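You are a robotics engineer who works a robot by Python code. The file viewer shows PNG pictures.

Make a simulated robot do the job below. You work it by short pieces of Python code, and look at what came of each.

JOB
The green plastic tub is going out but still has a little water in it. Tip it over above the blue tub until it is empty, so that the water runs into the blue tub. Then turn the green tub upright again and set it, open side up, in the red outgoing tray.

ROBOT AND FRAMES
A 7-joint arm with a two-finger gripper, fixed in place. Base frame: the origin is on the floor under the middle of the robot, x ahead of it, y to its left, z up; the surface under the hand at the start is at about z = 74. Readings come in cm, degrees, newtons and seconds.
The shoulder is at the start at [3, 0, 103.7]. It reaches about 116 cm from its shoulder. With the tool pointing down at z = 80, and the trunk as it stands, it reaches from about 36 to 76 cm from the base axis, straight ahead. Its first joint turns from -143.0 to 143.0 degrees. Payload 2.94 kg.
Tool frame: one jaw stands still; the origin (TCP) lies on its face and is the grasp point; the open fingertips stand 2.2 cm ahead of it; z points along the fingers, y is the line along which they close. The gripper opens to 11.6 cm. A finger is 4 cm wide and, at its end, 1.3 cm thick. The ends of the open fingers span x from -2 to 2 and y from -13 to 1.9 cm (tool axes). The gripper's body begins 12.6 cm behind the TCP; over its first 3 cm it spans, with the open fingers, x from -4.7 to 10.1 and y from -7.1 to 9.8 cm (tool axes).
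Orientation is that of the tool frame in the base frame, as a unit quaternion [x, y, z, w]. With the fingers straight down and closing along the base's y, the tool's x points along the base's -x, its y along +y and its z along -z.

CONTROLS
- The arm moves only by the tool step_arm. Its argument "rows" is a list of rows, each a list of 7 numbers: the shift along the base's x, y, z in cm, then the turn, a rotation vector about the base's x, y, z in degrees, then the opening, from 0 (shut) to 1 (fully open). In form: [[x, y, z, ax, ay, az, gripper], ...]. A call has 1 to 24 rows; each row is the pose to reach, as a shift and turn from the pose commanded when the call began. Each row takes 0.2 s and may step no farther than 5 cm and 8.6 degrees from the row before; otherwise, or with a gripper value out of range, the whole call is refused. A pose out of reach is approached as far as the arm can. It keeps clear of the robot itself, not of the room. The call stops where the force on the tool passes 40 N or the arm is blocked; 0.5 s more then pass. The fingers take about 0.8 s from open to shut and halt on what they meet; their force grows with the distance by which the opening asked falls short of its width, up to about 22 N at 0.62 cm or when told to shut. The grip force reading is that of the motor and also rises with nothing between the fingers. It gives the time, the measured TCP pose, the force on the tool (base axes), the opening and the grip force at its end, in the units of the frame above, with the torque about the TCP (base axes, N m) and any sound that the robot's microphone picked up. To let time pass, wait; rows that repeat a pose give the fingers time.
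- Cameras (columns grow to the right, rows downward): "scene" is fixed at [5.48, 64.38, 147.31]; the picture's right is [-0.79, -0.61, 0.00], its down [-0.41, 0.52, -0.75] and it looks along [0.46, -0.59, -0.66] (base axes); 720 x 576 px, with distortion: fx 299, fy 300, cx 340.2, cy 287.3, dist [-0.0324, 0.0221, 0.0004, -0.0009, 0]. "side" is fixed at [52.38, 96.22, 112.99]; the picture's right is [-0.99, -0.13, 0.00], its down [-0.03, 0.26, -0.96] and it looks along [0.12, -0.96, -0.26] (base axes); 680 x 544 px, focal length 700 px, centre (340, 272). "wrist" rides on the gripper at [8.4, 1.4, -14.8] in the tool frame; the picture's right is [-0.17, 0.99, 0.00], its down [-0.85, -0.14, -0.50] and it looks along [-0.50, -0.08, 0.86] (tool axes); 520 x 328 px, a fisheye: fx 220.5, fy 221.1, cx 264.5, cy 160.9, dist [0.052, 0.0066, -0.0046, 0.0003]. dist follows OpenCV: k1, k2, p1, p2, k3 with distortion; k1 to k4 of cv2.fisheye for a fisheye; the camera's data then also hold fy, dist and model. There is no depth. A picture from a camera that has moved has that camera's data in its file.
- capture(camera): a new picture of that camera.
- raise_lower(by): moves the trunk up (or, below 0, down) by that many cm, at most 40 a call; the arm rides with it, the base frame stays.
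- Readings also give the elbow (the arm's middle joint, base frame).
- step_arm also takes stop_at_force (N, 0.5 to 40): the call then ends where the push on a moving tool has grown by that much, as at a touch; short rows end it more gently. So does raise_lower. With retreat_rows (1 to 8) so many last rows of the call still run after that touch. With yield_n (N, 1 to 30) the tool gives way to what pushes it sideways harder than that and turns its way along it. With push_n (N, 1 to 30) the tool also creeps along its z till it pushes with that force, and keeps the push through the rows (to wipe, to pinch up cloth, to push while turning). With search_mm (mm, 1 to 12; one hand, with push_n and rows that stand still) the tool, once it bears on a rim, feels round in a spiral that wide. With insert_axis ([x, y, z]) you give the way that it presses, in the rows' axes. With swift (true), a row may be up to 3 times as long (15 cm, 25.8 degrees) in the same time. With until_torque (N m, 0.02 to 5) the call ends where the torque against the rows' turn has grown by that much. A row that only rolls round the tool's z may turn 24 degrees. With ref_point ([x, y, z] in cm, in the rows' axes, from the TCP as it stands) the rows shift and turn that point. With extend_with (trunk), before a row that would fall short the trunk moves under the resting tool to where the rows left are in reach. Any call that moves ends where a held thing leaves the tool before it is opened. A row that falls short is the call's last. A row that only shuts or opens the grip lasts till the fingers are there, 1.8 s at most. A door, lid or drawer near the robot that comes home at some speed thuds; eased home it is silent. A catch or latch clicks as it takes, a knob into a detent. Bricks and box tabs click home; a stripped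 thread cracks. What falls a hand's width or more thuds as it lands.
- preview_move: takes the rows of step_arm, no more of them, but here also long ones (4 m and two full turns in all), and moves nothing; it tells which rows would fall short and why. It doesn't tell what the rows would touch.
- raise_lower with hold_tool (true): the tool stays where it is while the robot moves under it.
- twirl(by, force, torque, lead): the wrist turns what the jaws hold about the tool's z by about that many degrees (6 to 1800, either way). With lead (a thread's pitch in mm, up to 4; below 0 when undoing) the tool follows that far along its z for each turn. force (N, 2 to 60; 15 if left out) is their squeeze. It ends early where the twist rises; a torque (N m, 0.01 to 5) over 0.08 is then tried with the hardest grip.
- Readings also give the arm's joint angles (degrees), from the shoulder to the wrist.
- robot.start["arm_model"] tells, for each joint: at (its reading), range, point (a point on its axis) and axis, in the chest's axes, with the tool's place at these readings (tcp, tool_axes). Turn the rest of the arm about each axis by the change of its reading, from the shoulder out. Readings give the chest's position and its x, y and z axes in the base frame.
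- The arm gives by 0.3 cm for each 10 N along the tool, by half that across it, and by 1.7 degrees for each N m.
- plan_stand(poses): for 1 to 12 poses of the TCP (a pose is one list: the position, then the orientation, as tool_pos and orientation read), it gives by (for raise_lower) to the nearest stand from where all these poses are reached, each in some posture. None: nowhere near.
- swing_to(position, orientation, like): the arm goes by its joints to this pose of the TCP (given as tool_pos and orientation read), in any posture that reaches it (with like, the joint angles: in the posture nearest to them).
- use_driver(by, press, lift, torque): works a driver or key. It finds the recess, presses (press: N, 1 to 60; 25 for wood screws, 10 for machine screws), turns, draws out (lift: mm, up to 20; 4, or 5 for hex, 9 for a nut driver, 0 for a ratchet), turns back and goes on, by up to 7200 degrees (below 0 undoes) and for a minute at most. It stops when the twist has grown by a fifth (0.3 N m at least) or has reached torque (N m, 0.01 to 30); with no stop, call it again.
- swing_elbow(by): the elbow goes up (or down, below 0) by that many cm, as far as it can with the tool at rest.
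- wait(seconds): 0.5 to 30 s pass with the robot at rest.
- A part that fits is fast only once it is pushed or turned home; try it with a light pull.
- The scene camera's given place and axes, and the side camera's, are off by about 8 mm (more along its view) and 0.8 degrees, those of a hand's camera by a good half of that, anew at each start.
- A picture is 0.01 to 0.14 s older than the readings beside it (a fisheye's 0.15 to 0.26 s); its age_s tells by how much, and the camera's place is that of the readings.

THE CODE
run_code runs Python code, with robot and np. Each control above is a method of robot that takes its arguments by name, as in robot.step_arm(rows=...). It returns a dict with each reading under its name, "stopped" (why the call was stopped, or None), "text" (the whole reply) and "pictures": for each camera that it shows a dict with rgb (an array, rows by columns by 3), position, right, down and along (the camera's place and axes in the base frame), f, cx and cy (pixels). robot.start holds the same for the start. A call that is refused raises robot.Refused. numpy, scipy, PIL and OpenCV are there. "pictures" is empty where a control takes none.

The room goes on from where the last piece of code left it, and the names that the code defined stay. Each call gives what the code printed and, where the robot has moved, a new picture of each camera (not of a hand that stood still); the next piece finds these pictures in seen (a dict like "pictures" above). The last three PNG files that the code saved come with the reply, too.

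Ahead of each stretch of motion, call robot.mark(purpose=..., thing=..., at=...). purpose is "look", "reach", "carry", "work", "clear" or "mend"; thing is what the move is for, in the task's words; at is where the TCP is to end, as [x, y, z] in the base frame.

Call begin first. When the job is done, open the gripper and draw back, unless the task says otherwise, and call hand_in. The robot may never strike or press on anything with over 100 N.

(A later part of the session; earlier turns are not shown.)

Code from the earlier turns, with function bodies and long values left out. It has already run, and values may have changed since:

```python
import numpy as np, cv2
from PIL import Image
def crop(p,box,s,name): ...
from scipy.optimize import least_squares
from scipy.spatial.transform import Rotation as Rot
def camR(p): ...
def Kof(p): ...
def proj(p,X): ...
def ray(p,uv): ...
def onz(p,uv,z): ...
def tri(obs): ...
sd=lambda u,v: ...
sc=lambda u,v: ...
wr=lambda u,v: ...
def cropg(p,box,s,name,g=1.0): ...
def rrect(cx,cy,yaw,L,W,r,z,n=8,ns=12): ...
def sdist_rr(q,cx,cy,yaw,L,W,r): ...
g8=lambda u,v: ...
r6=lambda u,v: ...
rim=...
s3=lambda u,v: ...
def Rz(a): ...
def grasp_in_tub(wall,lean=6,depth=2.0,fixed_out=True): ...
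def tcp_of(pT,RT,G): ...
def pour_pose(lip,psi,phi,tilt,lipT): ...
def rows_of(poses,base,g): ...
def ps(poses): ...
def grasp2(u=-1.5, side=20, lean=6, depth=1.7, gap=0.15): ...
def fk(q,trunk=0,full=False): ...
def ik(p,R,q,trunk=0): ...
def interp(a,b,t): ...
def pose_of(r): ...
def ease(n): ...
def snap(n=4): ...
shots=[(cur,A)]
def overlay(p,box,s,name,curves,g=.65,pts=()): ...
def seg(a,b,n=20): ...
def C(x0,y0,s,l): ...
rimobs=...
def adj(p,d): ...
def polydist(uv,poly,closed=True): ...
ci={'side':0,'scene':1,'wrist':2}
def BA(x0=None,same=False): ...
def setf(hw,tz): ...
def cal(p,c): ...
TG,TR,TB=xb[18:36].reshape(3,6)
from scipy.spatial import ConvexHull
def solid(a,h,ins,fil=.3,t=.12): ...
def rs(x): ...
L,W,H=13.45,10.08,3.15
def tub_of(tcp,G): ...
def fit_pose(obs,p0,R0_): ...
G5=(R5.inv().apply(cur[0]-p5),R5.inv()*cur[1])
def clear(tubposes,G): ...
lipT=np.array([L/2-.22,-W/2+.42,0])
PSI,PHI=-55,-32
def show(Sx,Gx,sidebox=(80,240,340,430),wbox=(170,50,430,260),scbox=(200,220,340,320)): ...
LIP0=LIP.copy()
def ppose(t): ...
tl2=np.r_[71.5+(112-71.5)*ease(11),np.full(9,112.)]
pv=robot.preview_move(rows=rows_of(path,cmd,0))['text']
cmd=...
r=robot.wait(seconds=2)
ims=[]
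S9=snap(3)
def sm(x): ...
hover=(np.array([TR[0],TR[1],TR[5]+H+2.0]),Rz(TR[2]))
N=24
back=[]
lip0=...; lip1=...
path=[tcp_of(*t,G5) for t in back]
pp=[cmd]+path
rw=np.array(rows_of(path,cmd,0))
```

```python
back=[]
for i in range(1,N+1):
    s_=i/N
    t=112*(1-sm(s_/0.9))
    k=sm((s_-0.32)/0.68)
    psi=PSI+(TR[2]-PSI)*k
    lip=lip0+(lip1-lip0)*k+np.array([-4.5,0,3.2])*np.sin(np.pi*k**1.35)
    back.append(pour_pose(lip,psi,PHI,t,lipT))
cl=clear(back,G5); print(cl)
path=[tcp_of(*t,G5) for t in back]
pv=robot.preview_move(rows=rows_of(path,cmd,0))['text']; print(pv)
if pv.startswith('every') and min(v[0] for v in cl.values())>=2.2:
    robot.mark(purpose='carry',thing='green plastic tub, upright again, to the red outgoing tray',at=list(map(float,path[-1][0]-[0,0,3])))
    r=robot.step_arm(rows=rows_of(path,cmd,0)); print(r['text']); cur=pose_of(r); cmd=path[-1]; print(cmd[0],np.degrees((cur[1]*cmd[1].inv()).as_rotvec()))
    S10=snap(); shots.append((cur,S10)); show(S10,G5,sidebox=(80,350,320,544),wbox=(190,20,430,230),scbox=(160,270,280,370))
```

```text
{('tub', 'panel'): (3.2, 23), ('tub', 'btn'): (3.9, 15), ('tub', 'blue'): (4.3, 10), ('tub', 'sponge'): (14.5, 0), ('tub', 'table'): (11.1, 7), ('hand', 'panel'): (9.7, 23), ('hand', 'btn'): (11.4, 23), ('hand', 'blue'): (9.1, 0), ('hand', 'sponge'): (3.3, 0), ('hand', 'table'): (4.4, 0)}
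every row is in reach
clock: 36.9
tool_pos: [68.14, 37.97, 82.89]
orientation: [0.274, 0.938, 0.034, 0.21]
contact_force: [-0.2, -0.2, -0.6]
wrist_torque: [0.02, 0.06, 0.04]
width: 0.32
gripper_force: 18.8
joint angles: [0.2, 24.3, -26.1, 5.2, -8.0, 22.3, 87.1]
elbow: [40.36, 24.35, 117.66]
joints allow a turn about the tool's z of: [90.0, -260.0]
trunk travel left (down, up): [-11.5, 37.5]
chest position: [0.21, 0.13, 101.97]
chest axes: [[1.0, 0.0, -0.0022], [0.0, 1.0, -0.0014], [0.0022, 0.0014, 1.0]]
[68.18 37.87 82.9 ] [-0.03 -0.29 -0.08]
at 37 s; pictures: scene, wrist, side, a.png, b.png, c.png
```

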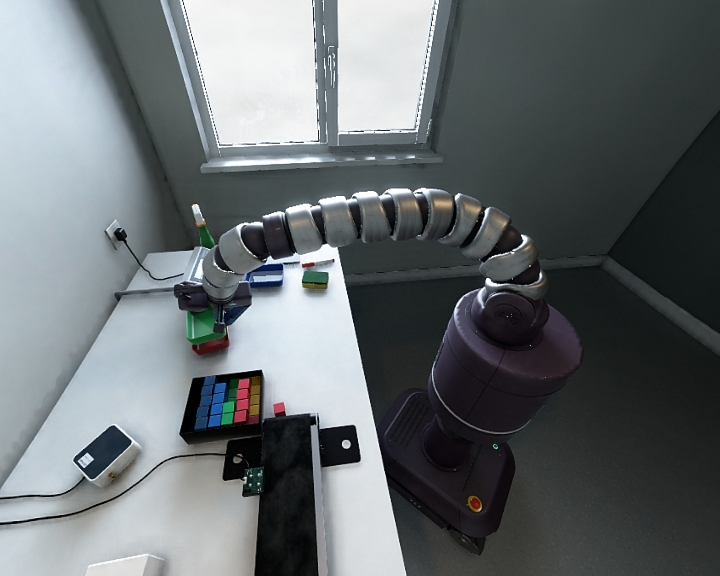

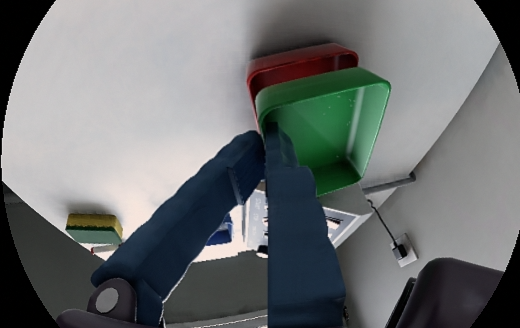

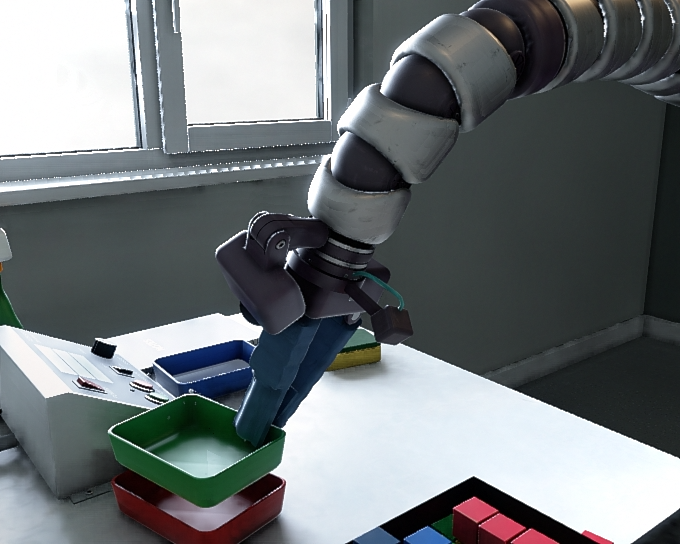

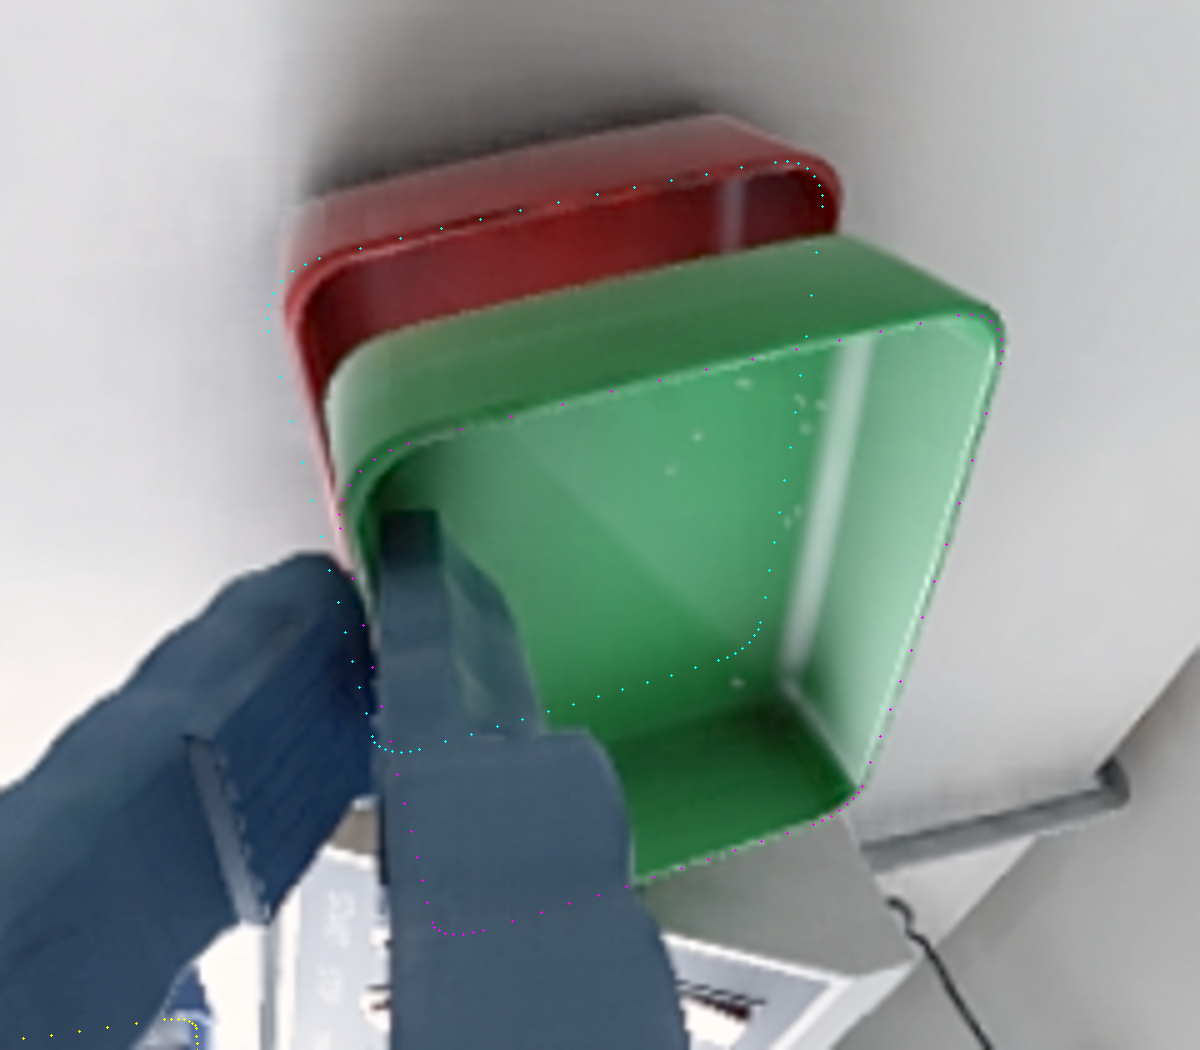

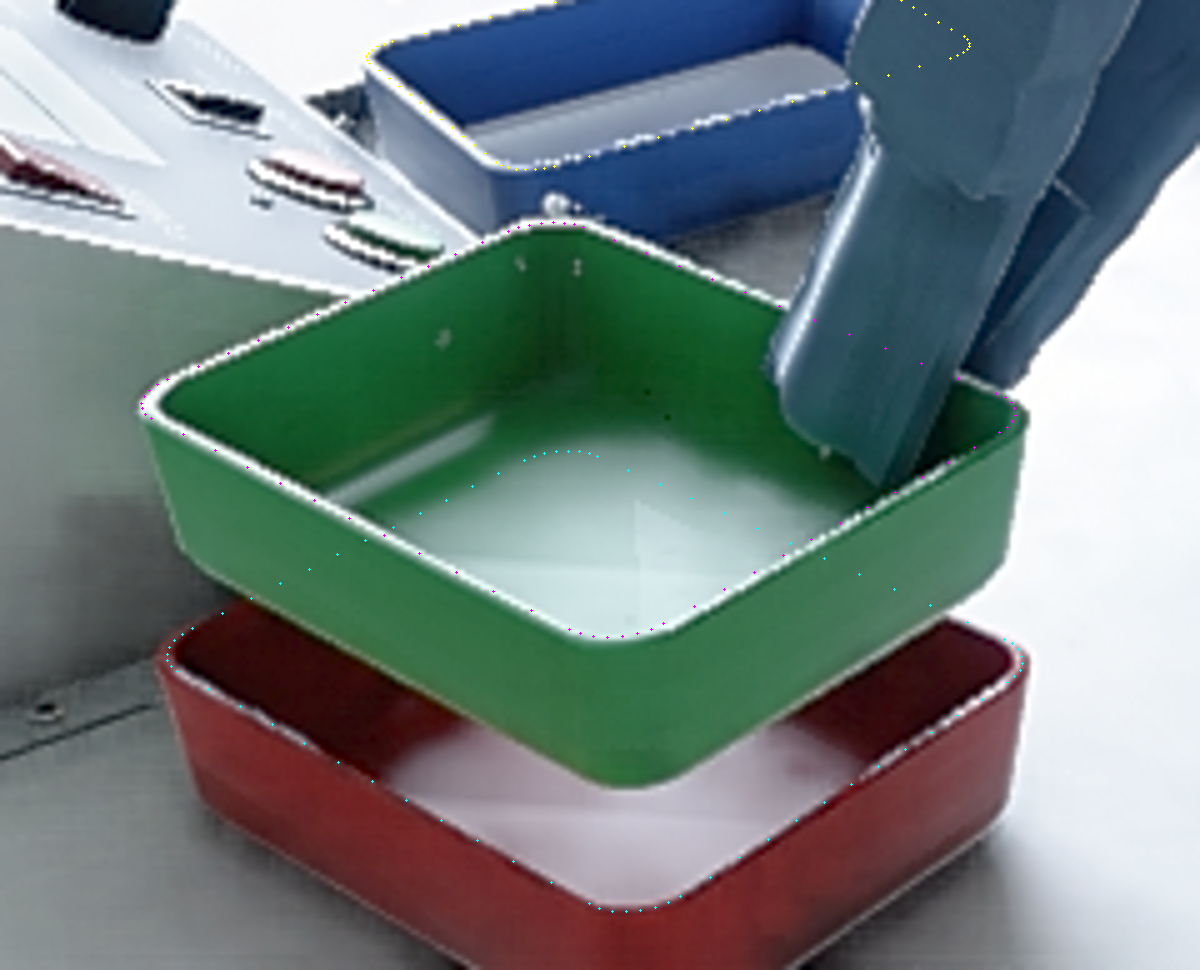

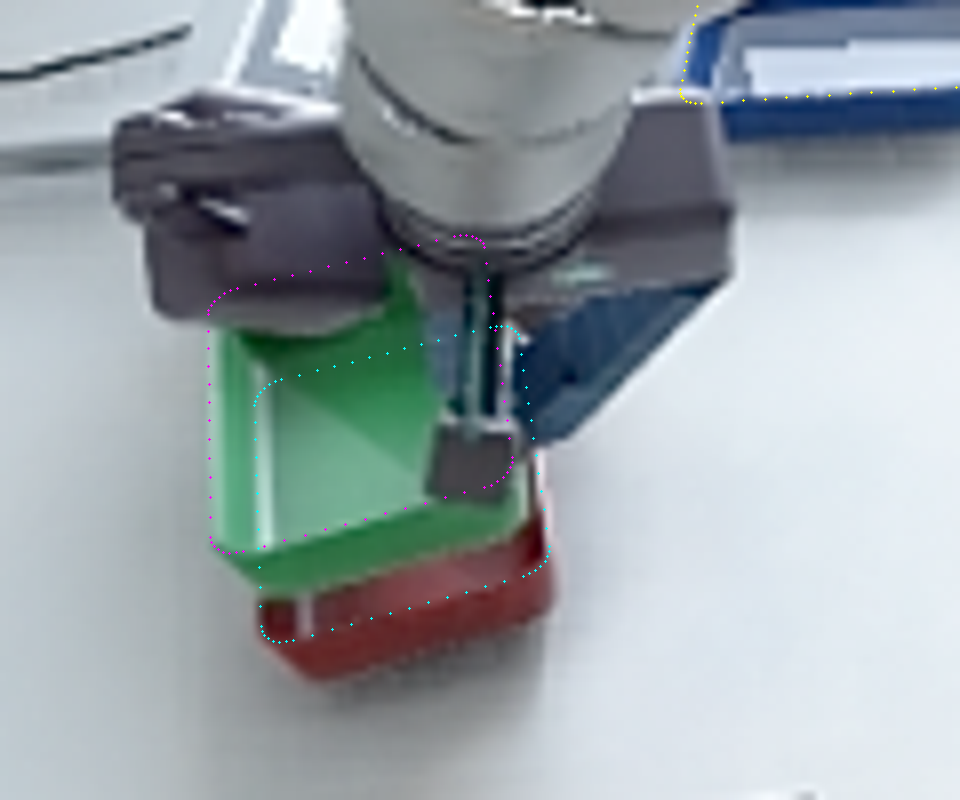

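```python
cropg(S10['wrist'],(235,30,405,205),7,'a.png',.6)
cropg(S10['side'],(100,385,295,544),7,'b.png',.6)
cropg(S10['scene'],(180,300,240,360),16,'c.png',.6)
```

```text
at 37 s; pictures: a.png, b.png, c.png
```

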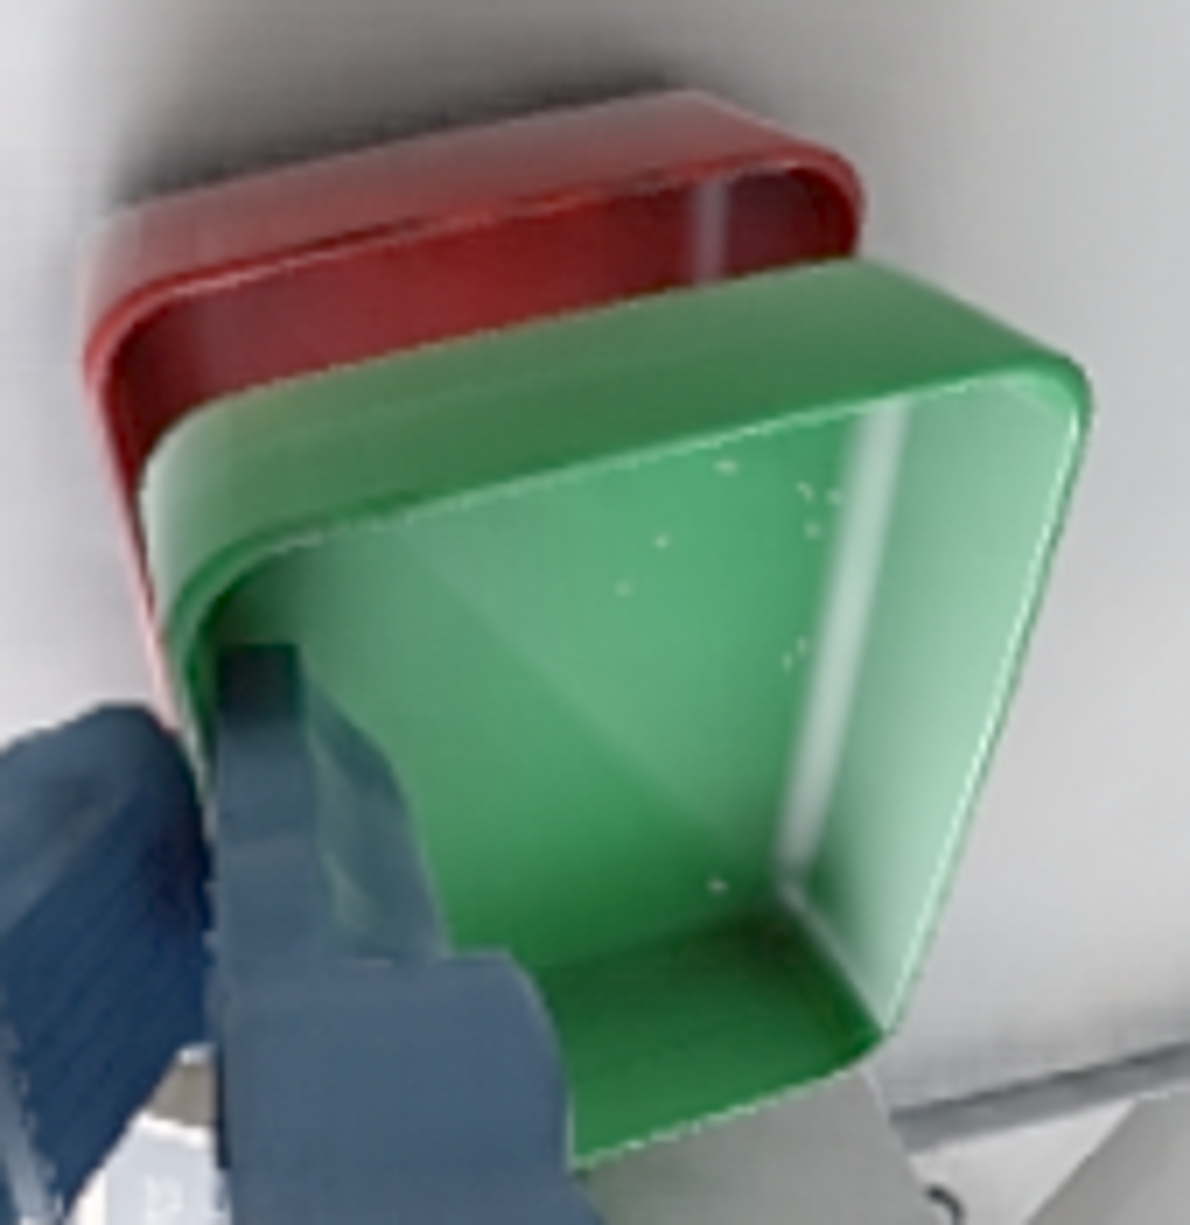

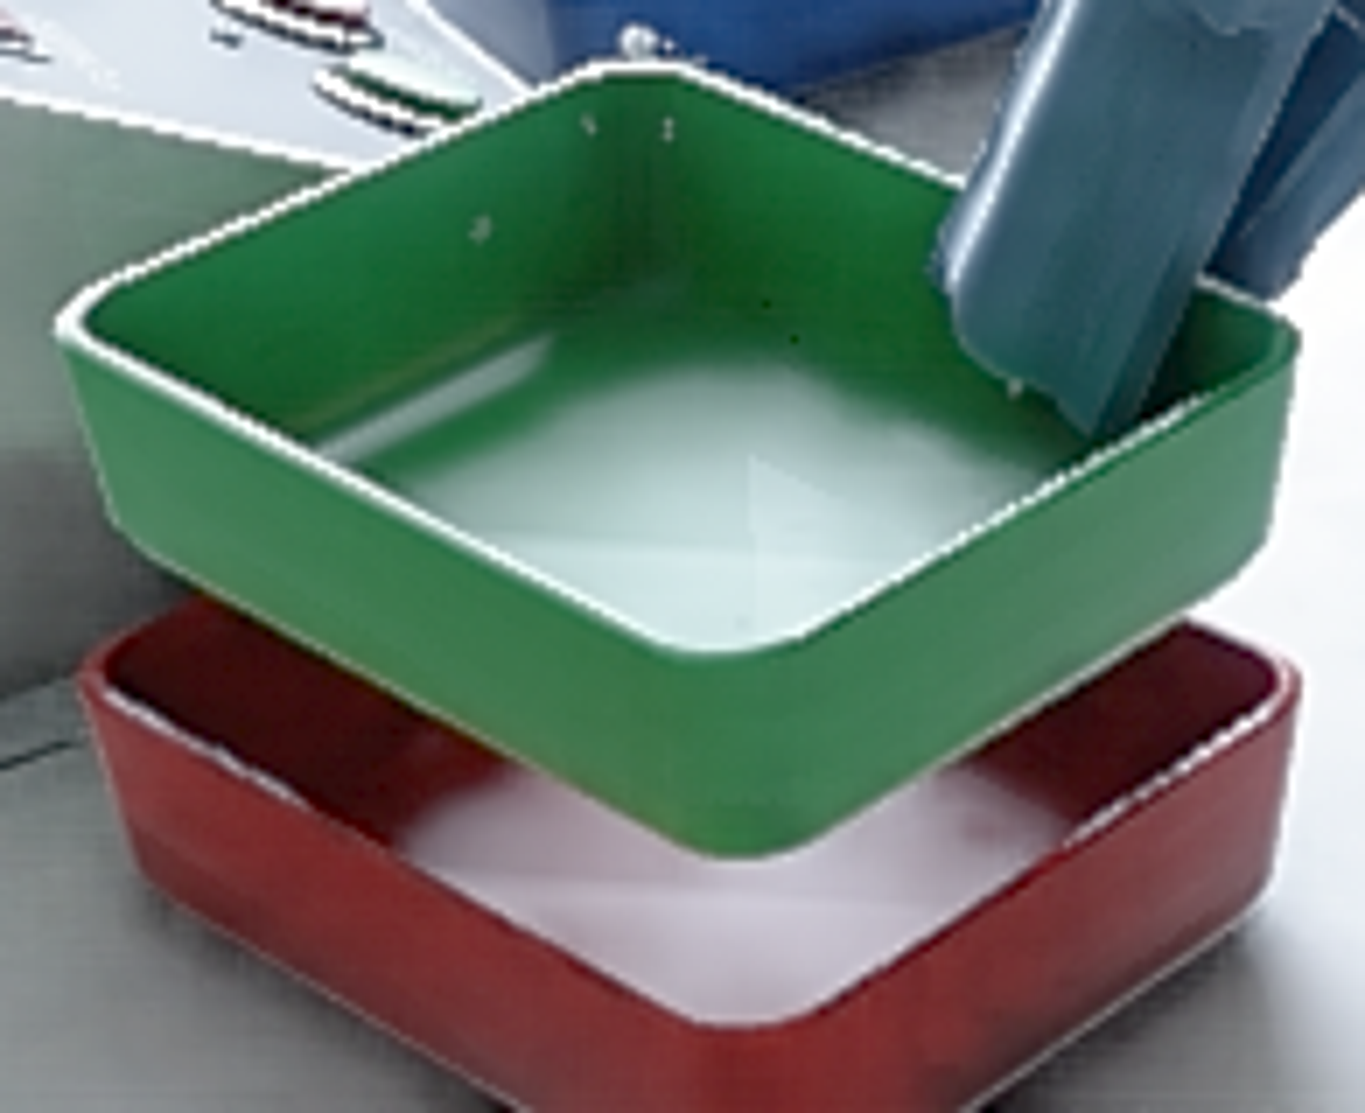

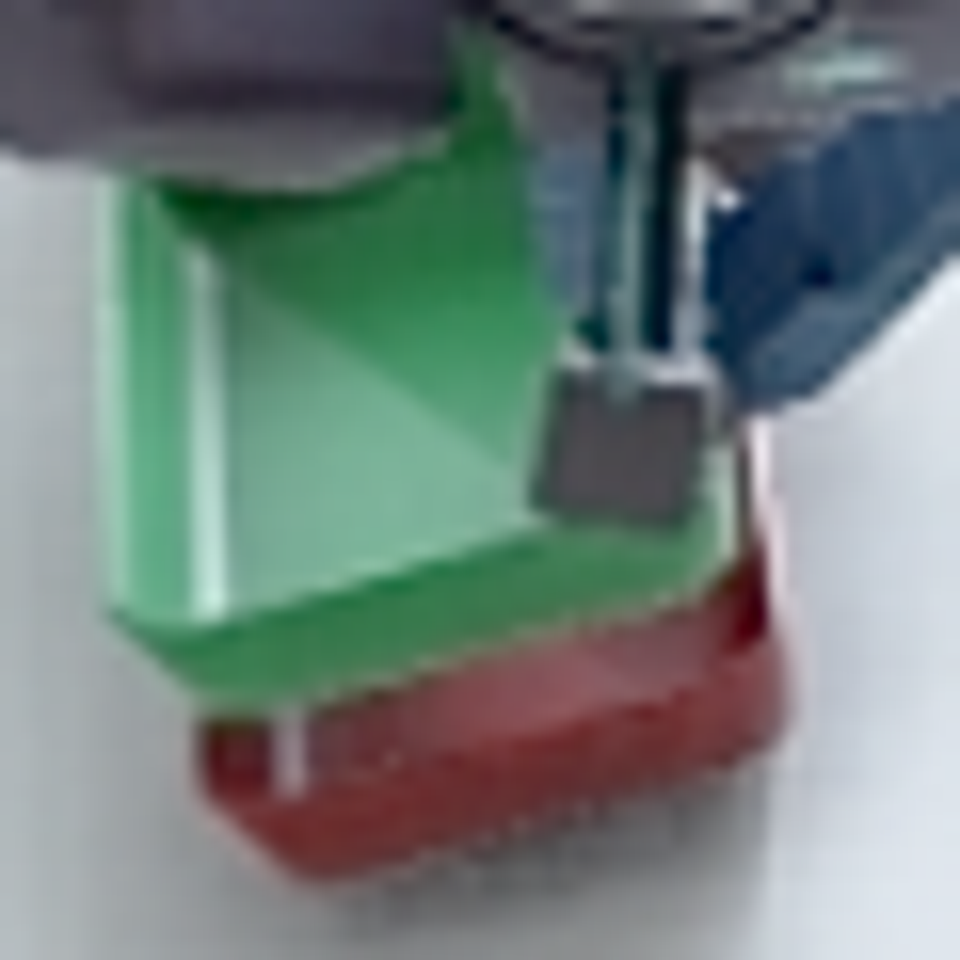

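```python
Wc=lambda l:C(235,30,7,l); Sc=lambda l:C(100,385,7,l); Nc=lambda l:C(180,300,16,l)
obs10=[('r','wrist','rim',Wc([(160,715),(135,600),(112,480),(96,390),(103,340),(135,303),(190,283),(300,258),(450,224),(600,191),(720,166),(790,156),(830,172),(853,210),(850,240)])),
('g','wrist','rim',Wc([(203,790),(186,700),(182,645),(200,598),(245,558),(330,528),(500,486),(700,437),(880,392),(990,368),(1040,365),(1075,385),(1083,425),(1055,530),(1010,680),(960,835),(915,975),(888,1035),(850,1066),(750,1106),(600,1157)])),
('g','wrist','sil',Wc([(143,480),(165,437),(215,403),(300,378),(500,331),(700,287),(820,261),(865,258),(950,299),(1050,347),(1092,420),(1018,680)])),
('r','wrist','sil',Wc([(84,290),(100,228),(200,192),(400,148),(600,104),(680,88),(760,116),(830,150),(863,210)])),
('g','side','rim',Sc([(68,325),(100,290),(200,241),(350,176),(500,111),(590,72),(640,64),(700,73),(800,114),(950,178),(1220,288),(1270,312),(1290,340),(1260,372),(1150,432),(1000,521),(850,612),(780,650),(720,659),(660,646),(550,586),(400,505),(250,425),(120,359)])),
('g','side','sil',Sc([(56,330),(68,380),(105,505),(140,553),(250,620),(450,737),(620,828),(700,854),(750,858),(820,835),(950,758),(1100,665),(1220,590),(1265,530),(1283,440),(1300,345)])),
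('r','side','rim',np.r_[Sc([(190,607),(120,645),(92,678),(130,713),(250,777),(400,863),(550,950),(680,1020),(740,1032),(810,1018),(950,927),(1100,828),(1230,738),(1285,690),(1265,655),(1190,617)]),np.array(rim['r']['side'])[2:10]]),
('r','side','sil',Sc([(78,680),(92,730),(130,865),(160,902),(300,992),(460,1093),(1000,1095),(1150,985),(1250,905),(1278,840),(1293,750),(1300,685)])),
('g','scene','rim',Nc([(108,220),(108,400),(115,590),(160,630),(230,620),(380,572),(520,528)])),
('g','scene','sil',Nc([(150,665),(210,712),(280,708),(450,655),(650,598),(720,560)])),
('r','scene','rim',rimobs[4][2]),
('r','scene','sil',Nc([(240,835),(310,885),(400,868),(600,805),(750,755)]))]
def shape(s):
    Lx,Wx,rr,t,h,ins,fil=s
    rimc=rrect(0,0,0,Lx,Wx,rr,0,ns=8)
    so=np.r_[rrect(0,0,0,Lx+2*t,Wx+2*t,rr+t,0,ns=8),np.concatenate([rrect(0,0,0,Lx+2*t-2*ins-2*fil*(1-np.cos(u)),Wx+2*t-2*ins-2*fil*(1-np.cos(u)),max(.2,rr+t-.5*ins-fil*(1-np.cos(u))),-h+fil-fil*np.sin(u),ns=8) for u in np.linspace(0,np.pi/2,4)])]
    return rimc,so
def rel_fit(obs,Sx,pg,Rg,w={'wrist':1,'side':1,'scene':1}):
    cams={c:cal(Sx[c],c) for c in ci}
    def f(x,rep=False):
        V={c:adj(cams[c],x[6*ci[c]:6*ci[c]+6]) for c in ci}
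        rimc,so=shape(x[28:35])
        T={'g':(pg+x[18:21],Rot.from_rotvec(np.radians(x[21:24]))*Rg),'r':(x[24:27],Rz(x[27]))}
        o=[x[:18]/np.r_[[.3,.3,.3,.2,.2,.2]*2,[.15,.15,.25,.25,.25,.25]],[(x[28]-13.45)/.1,(x[34]-.2)/.2]]
        for t,c,k,uv in obs:
            X=T[t][0]+T[t][1].apply(rimc if k=='rim' else so); q=proj(V[c],X)
            if k=='sil': q=q[ConvexHull(q).vertices]
            e=polydist(uv,q); o.append(w[c]*e/.6)
            if rep: print(t,c,k,np.sqrt(np.mean(e**2)).round(2),end='; ')
        return np.concatenate(o)
    x0=np.r_[np.zeros(24),TR[0],TR[1],TR[5],TR[2],13.45,10.08,1.1,.14,3.1,.32,.2]
    s=least_squares(f,x0,loss='soft_l1',f_scale=2); x=s.x; f(x,True); print()
    g=(pg+x[18:21],Rot.from_rotvec(np.radians(x[21:24]))*Rg); rd=(x[24:27],Rz(x[27]))
    print('cams',x[:18]); print('shape',x[28:35]); print('green',g[0],g[1].as_euler('ZYX',degrees=True),'red',x[24:28])
    print('green in red',rd[1].inv().apply(g[0]-rd[0]),(rd[1].inv()*g[1]).as_euler('ZYX',degrees=True))
    return g,rd
pT,RT=tub_of(cur,G5)
g10,r10=rel_fit(obs10,S10,pT,RT)
_=rel_fit(obs10,S10,pT,RT,w={'wrist':.1,'side':1,'scene':1})
_=rel_fit(obs10,S10,pT,RT,w={'wrist':1,'side':.1,'scene':.1})
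```

```text
r wrist rim 0.54; g wrist rim 0.25; g wrist sil 0.23; r wrist sil 0.79; g side rim 0.36; g side sil 0.57; r side rim 0.44; r side sil 0.67; g scene rim 0.25; g scene sil 0.32; r scene rim 0.25; r scene sil 0.22; 
cams [-0.23  0.12 -0.04  0.03  0.07  0.12 -0.12  0.03 -0.02  0.09  0.1  -0.04
 -0.08  0.02 -0.14 -0.23 -0.02 -0.12]
shape [13.45 10.18  1.19  0.17  3.01  0.44  0.03]
green [73.21 40.9  82.39] [-30.93  -0.85  -0.29] red [ 73.28  41.    77.33 -30.51]
green in red [-0.01 -0.13  5.06] [-0.42 -0.85 -0.29]
r wrist rim 0.6; g wrist rim 0.61; g wrist sil 0.64; r wrist sil 1.32; g side rim 0.38; g side sil 0.49; r side rim 0.42; r side sil 0.55; g scene rim 0.27; g scene sil 0.36; r scene rim 0.27; r scene sil 0.24; 
cams [-0.19 -0.02 -0.05  0.08  0.08  0.16 -0.09  0.   -0.01  0.07  0.09 -0.05
 -0.06 -0.01 -0.08 -0.02  0.04  0.01]
shape [13.43 10.2   1.25  0.19  2.96  0.4   0.  ]
green [73.19 40.81 82.43] [-30.86  -0.92  -0.17] red [ 73.25  40.94  77.38 -30.4 ]
green in red [ 0.01 -0.15  5.05] [-0.46 -0.92 -0.17]
r wrist rim 0.51; g wrist rim 0.21; g wrist sil 0.17; r wrist sil 0.67; g side rim 0.43; g side sil 0.97; r side rim 0.83; r side sil 0.95; g scene rim 0.38; g scene sil 0.14; r scene rim 0.52; r scene sil 0.27; 
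cams [-0.13  0.04  0.01  0.02  0.06 -0.01 -0.05  0.01 -0.02  0.01  0.04 -0.
 -0.03  0.   -0.07 -0.04  0.02 -0.02]
shape [13.45 10.08  1.16  0.16  3.05  0.45  0.19]
green [73.12 40.88 82.52] [-31.1   -0.78  -0.84] red [ 73.28  40.96  77.4  -30.65]
green in red [-0.1  -0.15  5.12] [-0.45 -0.78 -0.84]
at 37 s; pictures: none, as the robot has not moved
```

```python
G10=(g10[1].inv().apply(cur[0]-g10[0]),g10[1].inv()*cur[1])
tgt=tcp_of(r10[0]+[0,0,3.05+0.35],r10[1],G10)
base=interp(cur,cmd,.5)
robot.mark(purpose='carry',thing='green plastic tub into the red outgoing tray',at=list(map(float,tgt[0]-[0,0,1.1])))
r=robot.step_arm(rows=rows_of([interp(base,tgt,t) for t in ease(6)],base,0),stop_at_force=3); print(r['text']); cur=pose_of(r); cmd=tgt; print(cmd[0],np.degrees((cur[1]*cmd[1].inv()).as_rotvec()))
S11=snap(); shots.append((cur,S11))
cropg(S11['wrist'],(235,30,405,205),7,'a.png',.6)
cropg(S11['side'],(100,385,295,544),7,'b.png',.6)
cropg(S11['scene'],(180,300,240,360),16,'c.png',.6)
```

```text
clock: 39.0
tool_pos: [68.24, 38.0, 81.31]
orientation: [0.272, 0.94, 0.04, 0.202]
contact_force: [-0.2, -0.2, 0.0]
wrist_torque: [-0.03, 0.01, 0.01]
width: 0.32
gripper_force: 18.8
joint angles: [0.5, 24.6, -26.1, 5.5, -7.9, 21.5, 86.8]
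elbow: [40.91, 23.9, 116.83]
joints allow a turn about the tool's z of: [90.0, -260.0]
trunk travel left (down, up): [-11.5, 37.5]
chest position: [0.21, 0.13, 101.97]
chest axes: [[1.0, 0.0, -0.0021], [0.0, 1.0, -0.0013], [0.0021, 0.0013, 1.0]]
[68.24 38.03 81.24] [0.15 0.13 0.03]
at 39 s; pictures: scene, wrist, side, a.png, b.png, c.png
```

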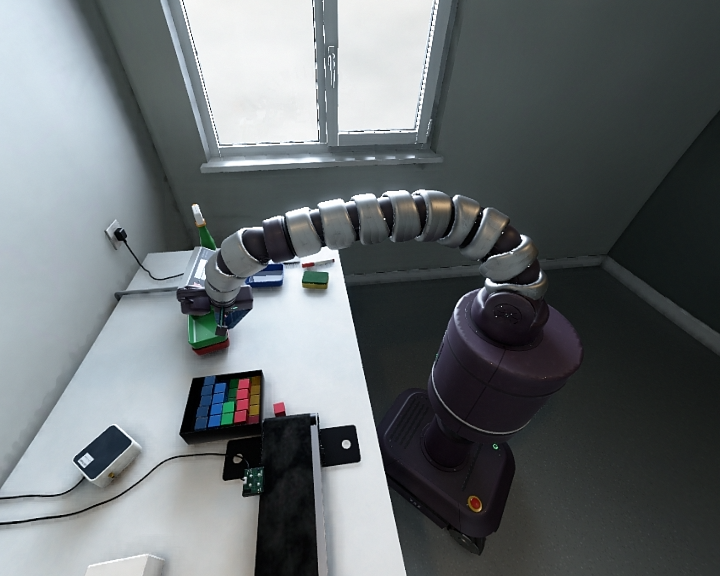

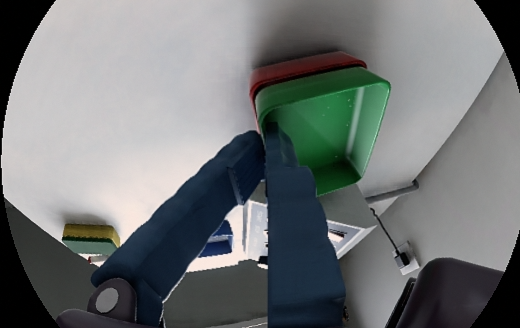

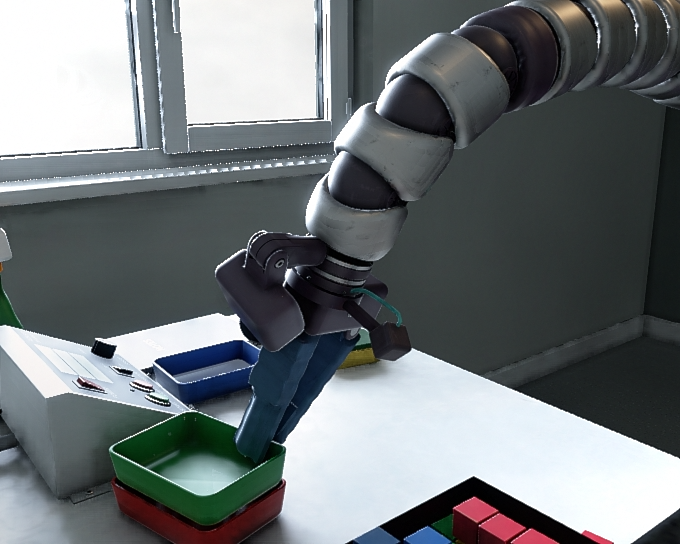

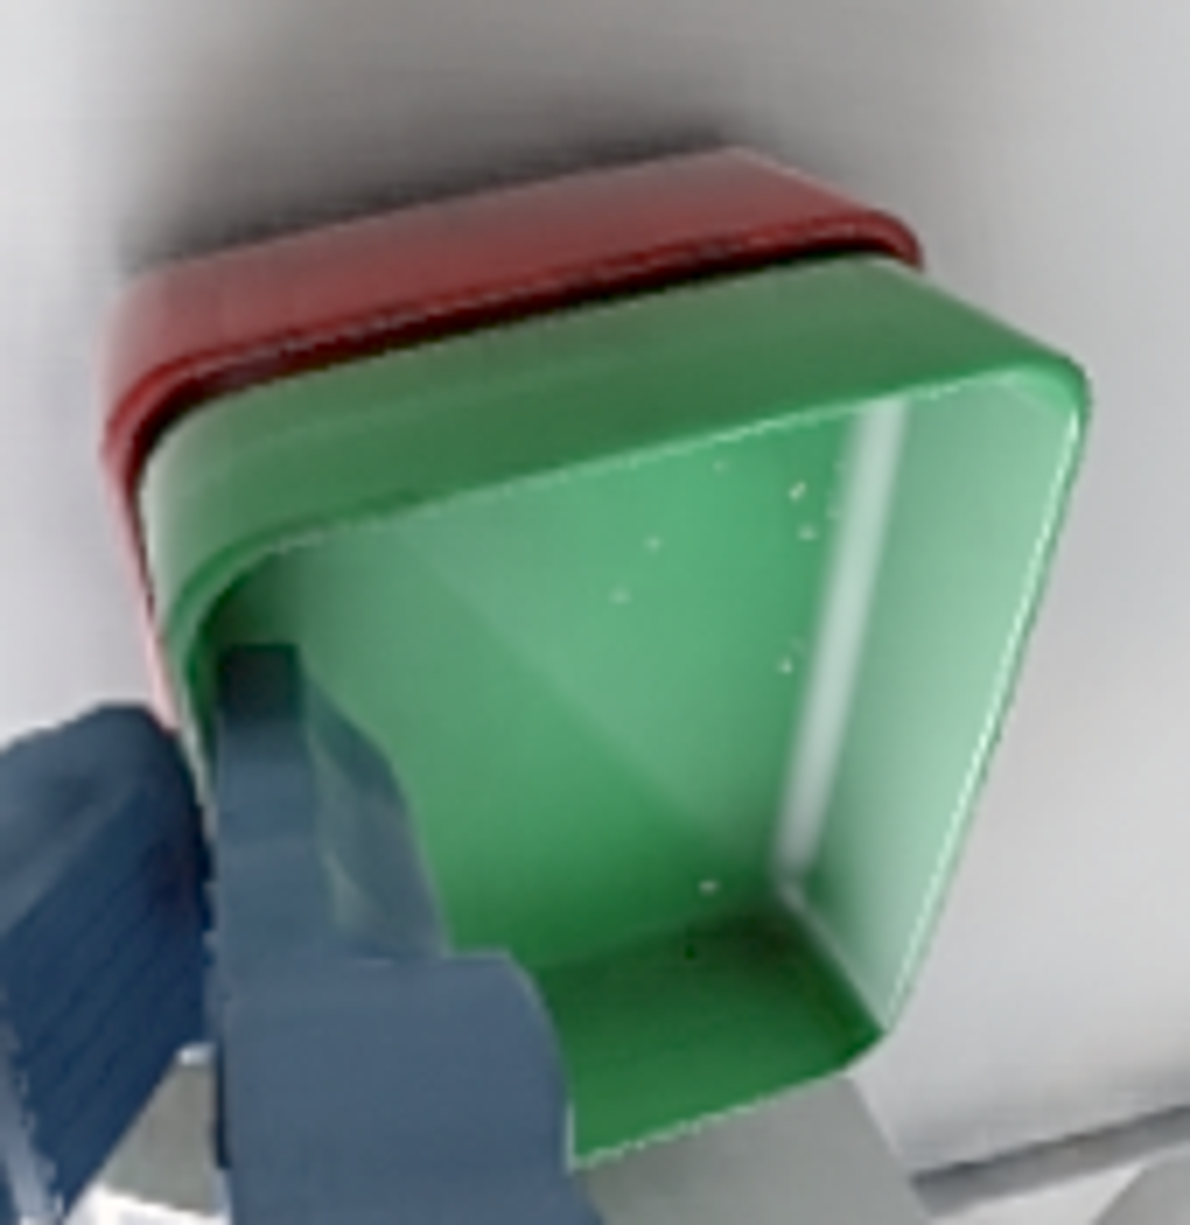

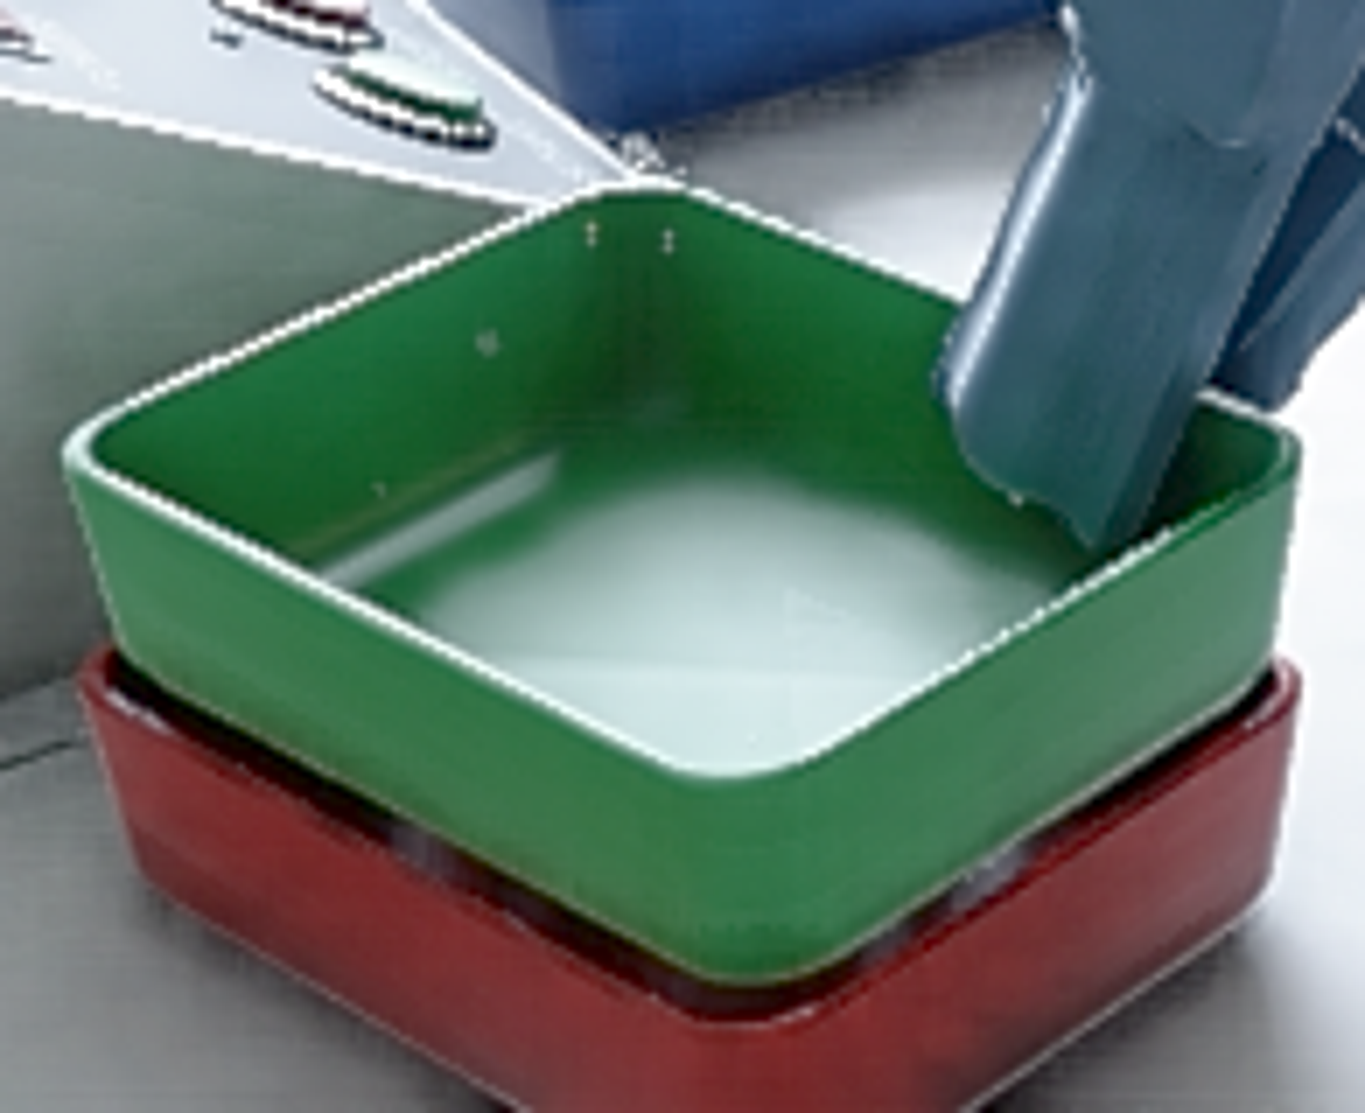

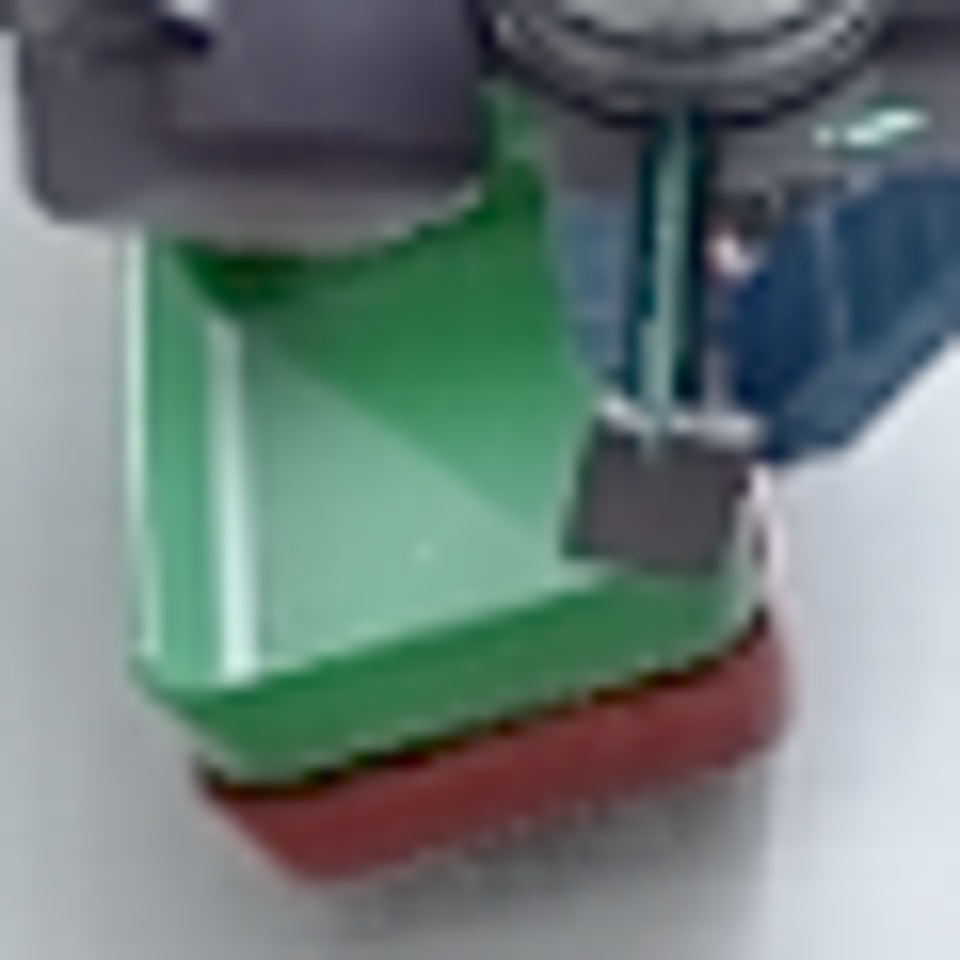

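```python
obs11=[('r','wrist','rim',Wc([(160,700),(140,600),(122,500),(118,450),(135,405),(175,375),(250,353),(400,322),(600,277),(780,237),(850,227),(890,233),(912,255)])),
obs10[1],obs10[2],
('r','wrist','sil',Wc([(103,360),(120,292),(200,260),(400,210),(600,168),(720,146),(800,172),(880,213),(918,245)])),
('g','side','rim',Sc([(76,452),(110,415),(200,369),(350,296),(500,229),(590,190),(645,180),(700,188),(800,229),(950,295),(1220,398),(1270,424),(1288,452),(1260,487),(1150,549),(1000,642),(850,737),(790,772),(725,784),(665,772),(550,710),(400,630),(250,550),(120,483)])),
('g','side','sil',Sc([(64,460),(78,510),(115,635),(150,678),(250,742),(450,858),(620,952),(700,982),(750,987),(820,962),(950,880),(1100,785),(1220,708),(1268,648),(1284,550),(1300,455)])),
obs10[6],obs10[7],
('g','scene','rim',Nc([(133,270),(135,450),(145,650),(190,692),(250,683),(400,637),(560,590)])),
('g','scene','sil',Nc([(180,725),(245,778),(310,770),(480,718),(660,666),(750,625)])),obs10[10],obs10[11]]
pT,RT=tub_of(cur,G10)
g11,r11=rel_fit(obs11,S11,pT,RT)
_=rel_fit(obs11,S11,pT,RT,w={'wrist':.1,'side':1,'scene':1})
_=rel_fit(obs11,S11,pT,RT,w={'wrist':1,'side':.1,'scene':.1})
```

```text
r wrist rim 0.43; g wrist rim 0.27; g wrist sil 0.25; r wrist sil 0.63; g side rim 0.34; g side sil 0.55; r side rim 0.46; r side sil 0.6; g scene rim 0.22; g scene sil 0.1; r scene rim 0.24; r scene sil 0.29; 
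cams [-0.09  0.14 -0.05  0.01  0.09  0.11 -0.09  0.   -0.02  0.09  0.06 -0.03
 -0.05  0.03 -0.07 -0.13  0.06 -0.14]
shape [13.44 10.21  1.18  0.16  3.07  0.42  0.09]
green [73.13 40.89 80.66] [-30.65  -0.12  -0.16] red [ 73.2   40.9   77.29 -30.57]
green in red [-0.06 -0.05  3.37] [-0.07 -0.12 -0.16]
r wrist rim 0.46; g wrist rim 0.54; g wrist sil 0.55; r wrist sil 1.08; g side rim 0.36; g side sil 0.46; r side rim 0.42; r side sil 0.52; g scene rim 0.27; g scene sil 0.12; r scene rim 0.25; r scene sil 0.35; 
cams [-0.09  0.01 -0.04  0.09  0.05  0.12 -0.08 -0.01 -0.01  0.1   0.04 -0.04
 -0.04 -0.   -0.03 -0.01  0.04  0.  ]
shape [13.44 10.2   1.23  0.18  3.02  0.39  0.05]
green [73.11 40.84 80.68] [-30.87  -0.06  -0.09] red [ 73.15  40.9   77.33 -30.52]
green in red [-0.01 -0.07  3.35] [-0.35 -0.06 -0.09]
r wrist rim 0.42; g wrist rim 0.19; g wrist sil 0.15; r wrist sil 0.55; g side rim 0.52; g side sil 0.79; r side rim 0.64; r side sil 0.77; g scene rim 0.31; g scene sil 0.14; r scene rim 0.36; r scene sil 0.3; 
cams [-0.07  0.05 -0.01  0.02  0.04 -0.   -0.03  0.01 -0.02  0.01  0.03 -0.
 -0.02  0.01 -0.04  0.08  0.01  0.01]
shape [13.44 10.16  1.16  0.15  3.11  0.44  0.18]
green [73.06 40.9  80.78] [-30.68  -0.17  -0.75] red [ 73.2   40.89  77.37 -30.56]
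green in red [-0.13 -0.06  3.41] [-0.12 -0.17 -0.75]
at 39 s; pictures: none, as the robot has not moved
```

```python
corr=r11[1].apply([0.05,0.05,0])
rows=[list(map(float,np.r_[corr*min(1,(i+1)/1.)+[0,0,-0.12*(i+1)],0,0,0,0])) for i in range(16)]
r=robot.step_arm(rows=rows,stop_at_force=3); print(r['text']); cur=pose_of(r)
S12=snap(); shots.append((cur,S12))
cropg(S12['wrist'],(235,30,405,205),7,'a.png',.6)
cropg(S12['side'],(100,385,295,544),7,'b.png',.6)
cropg(S12['scene'],(180,300,240,360),16,'c.png',.6)
```

```text
clock: 40.3
tool_pos: [68.42, 37.97, 81.22]
orientation: [0.271, 0.94, 0.039, 0.204]
contact_force: [-0.2, 0.0, 0.3]
wrist_torque: [-0.11, -0.11, -0.02]
width: 0.32
gripper_force: 18.7
joint angles: [0.3, 24.7, -25.9, 5.5, -8.4, 21.5, 86.9]
elbow: [40.83, 24.14, 117.1]
joints allow a turn about the tool's z of: [90.0, -260.0]
trunk travel left (down, up): [-11.4, 37.6]
chest position: [0.2, 0.13, 101.97]
chest axes: [[1.0, 0.0, -0.0021], [0.0, 1.0, -0.0013], [0.0021, 0.0013, 1.0]]
stopped in row 4: the force on the tool changed by as much as was asked; the commanded pose now lies on the row's line, as far along as the tool got
at 40 s; pictures: scene, wrist, side, a.png, b.png, c.png
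```

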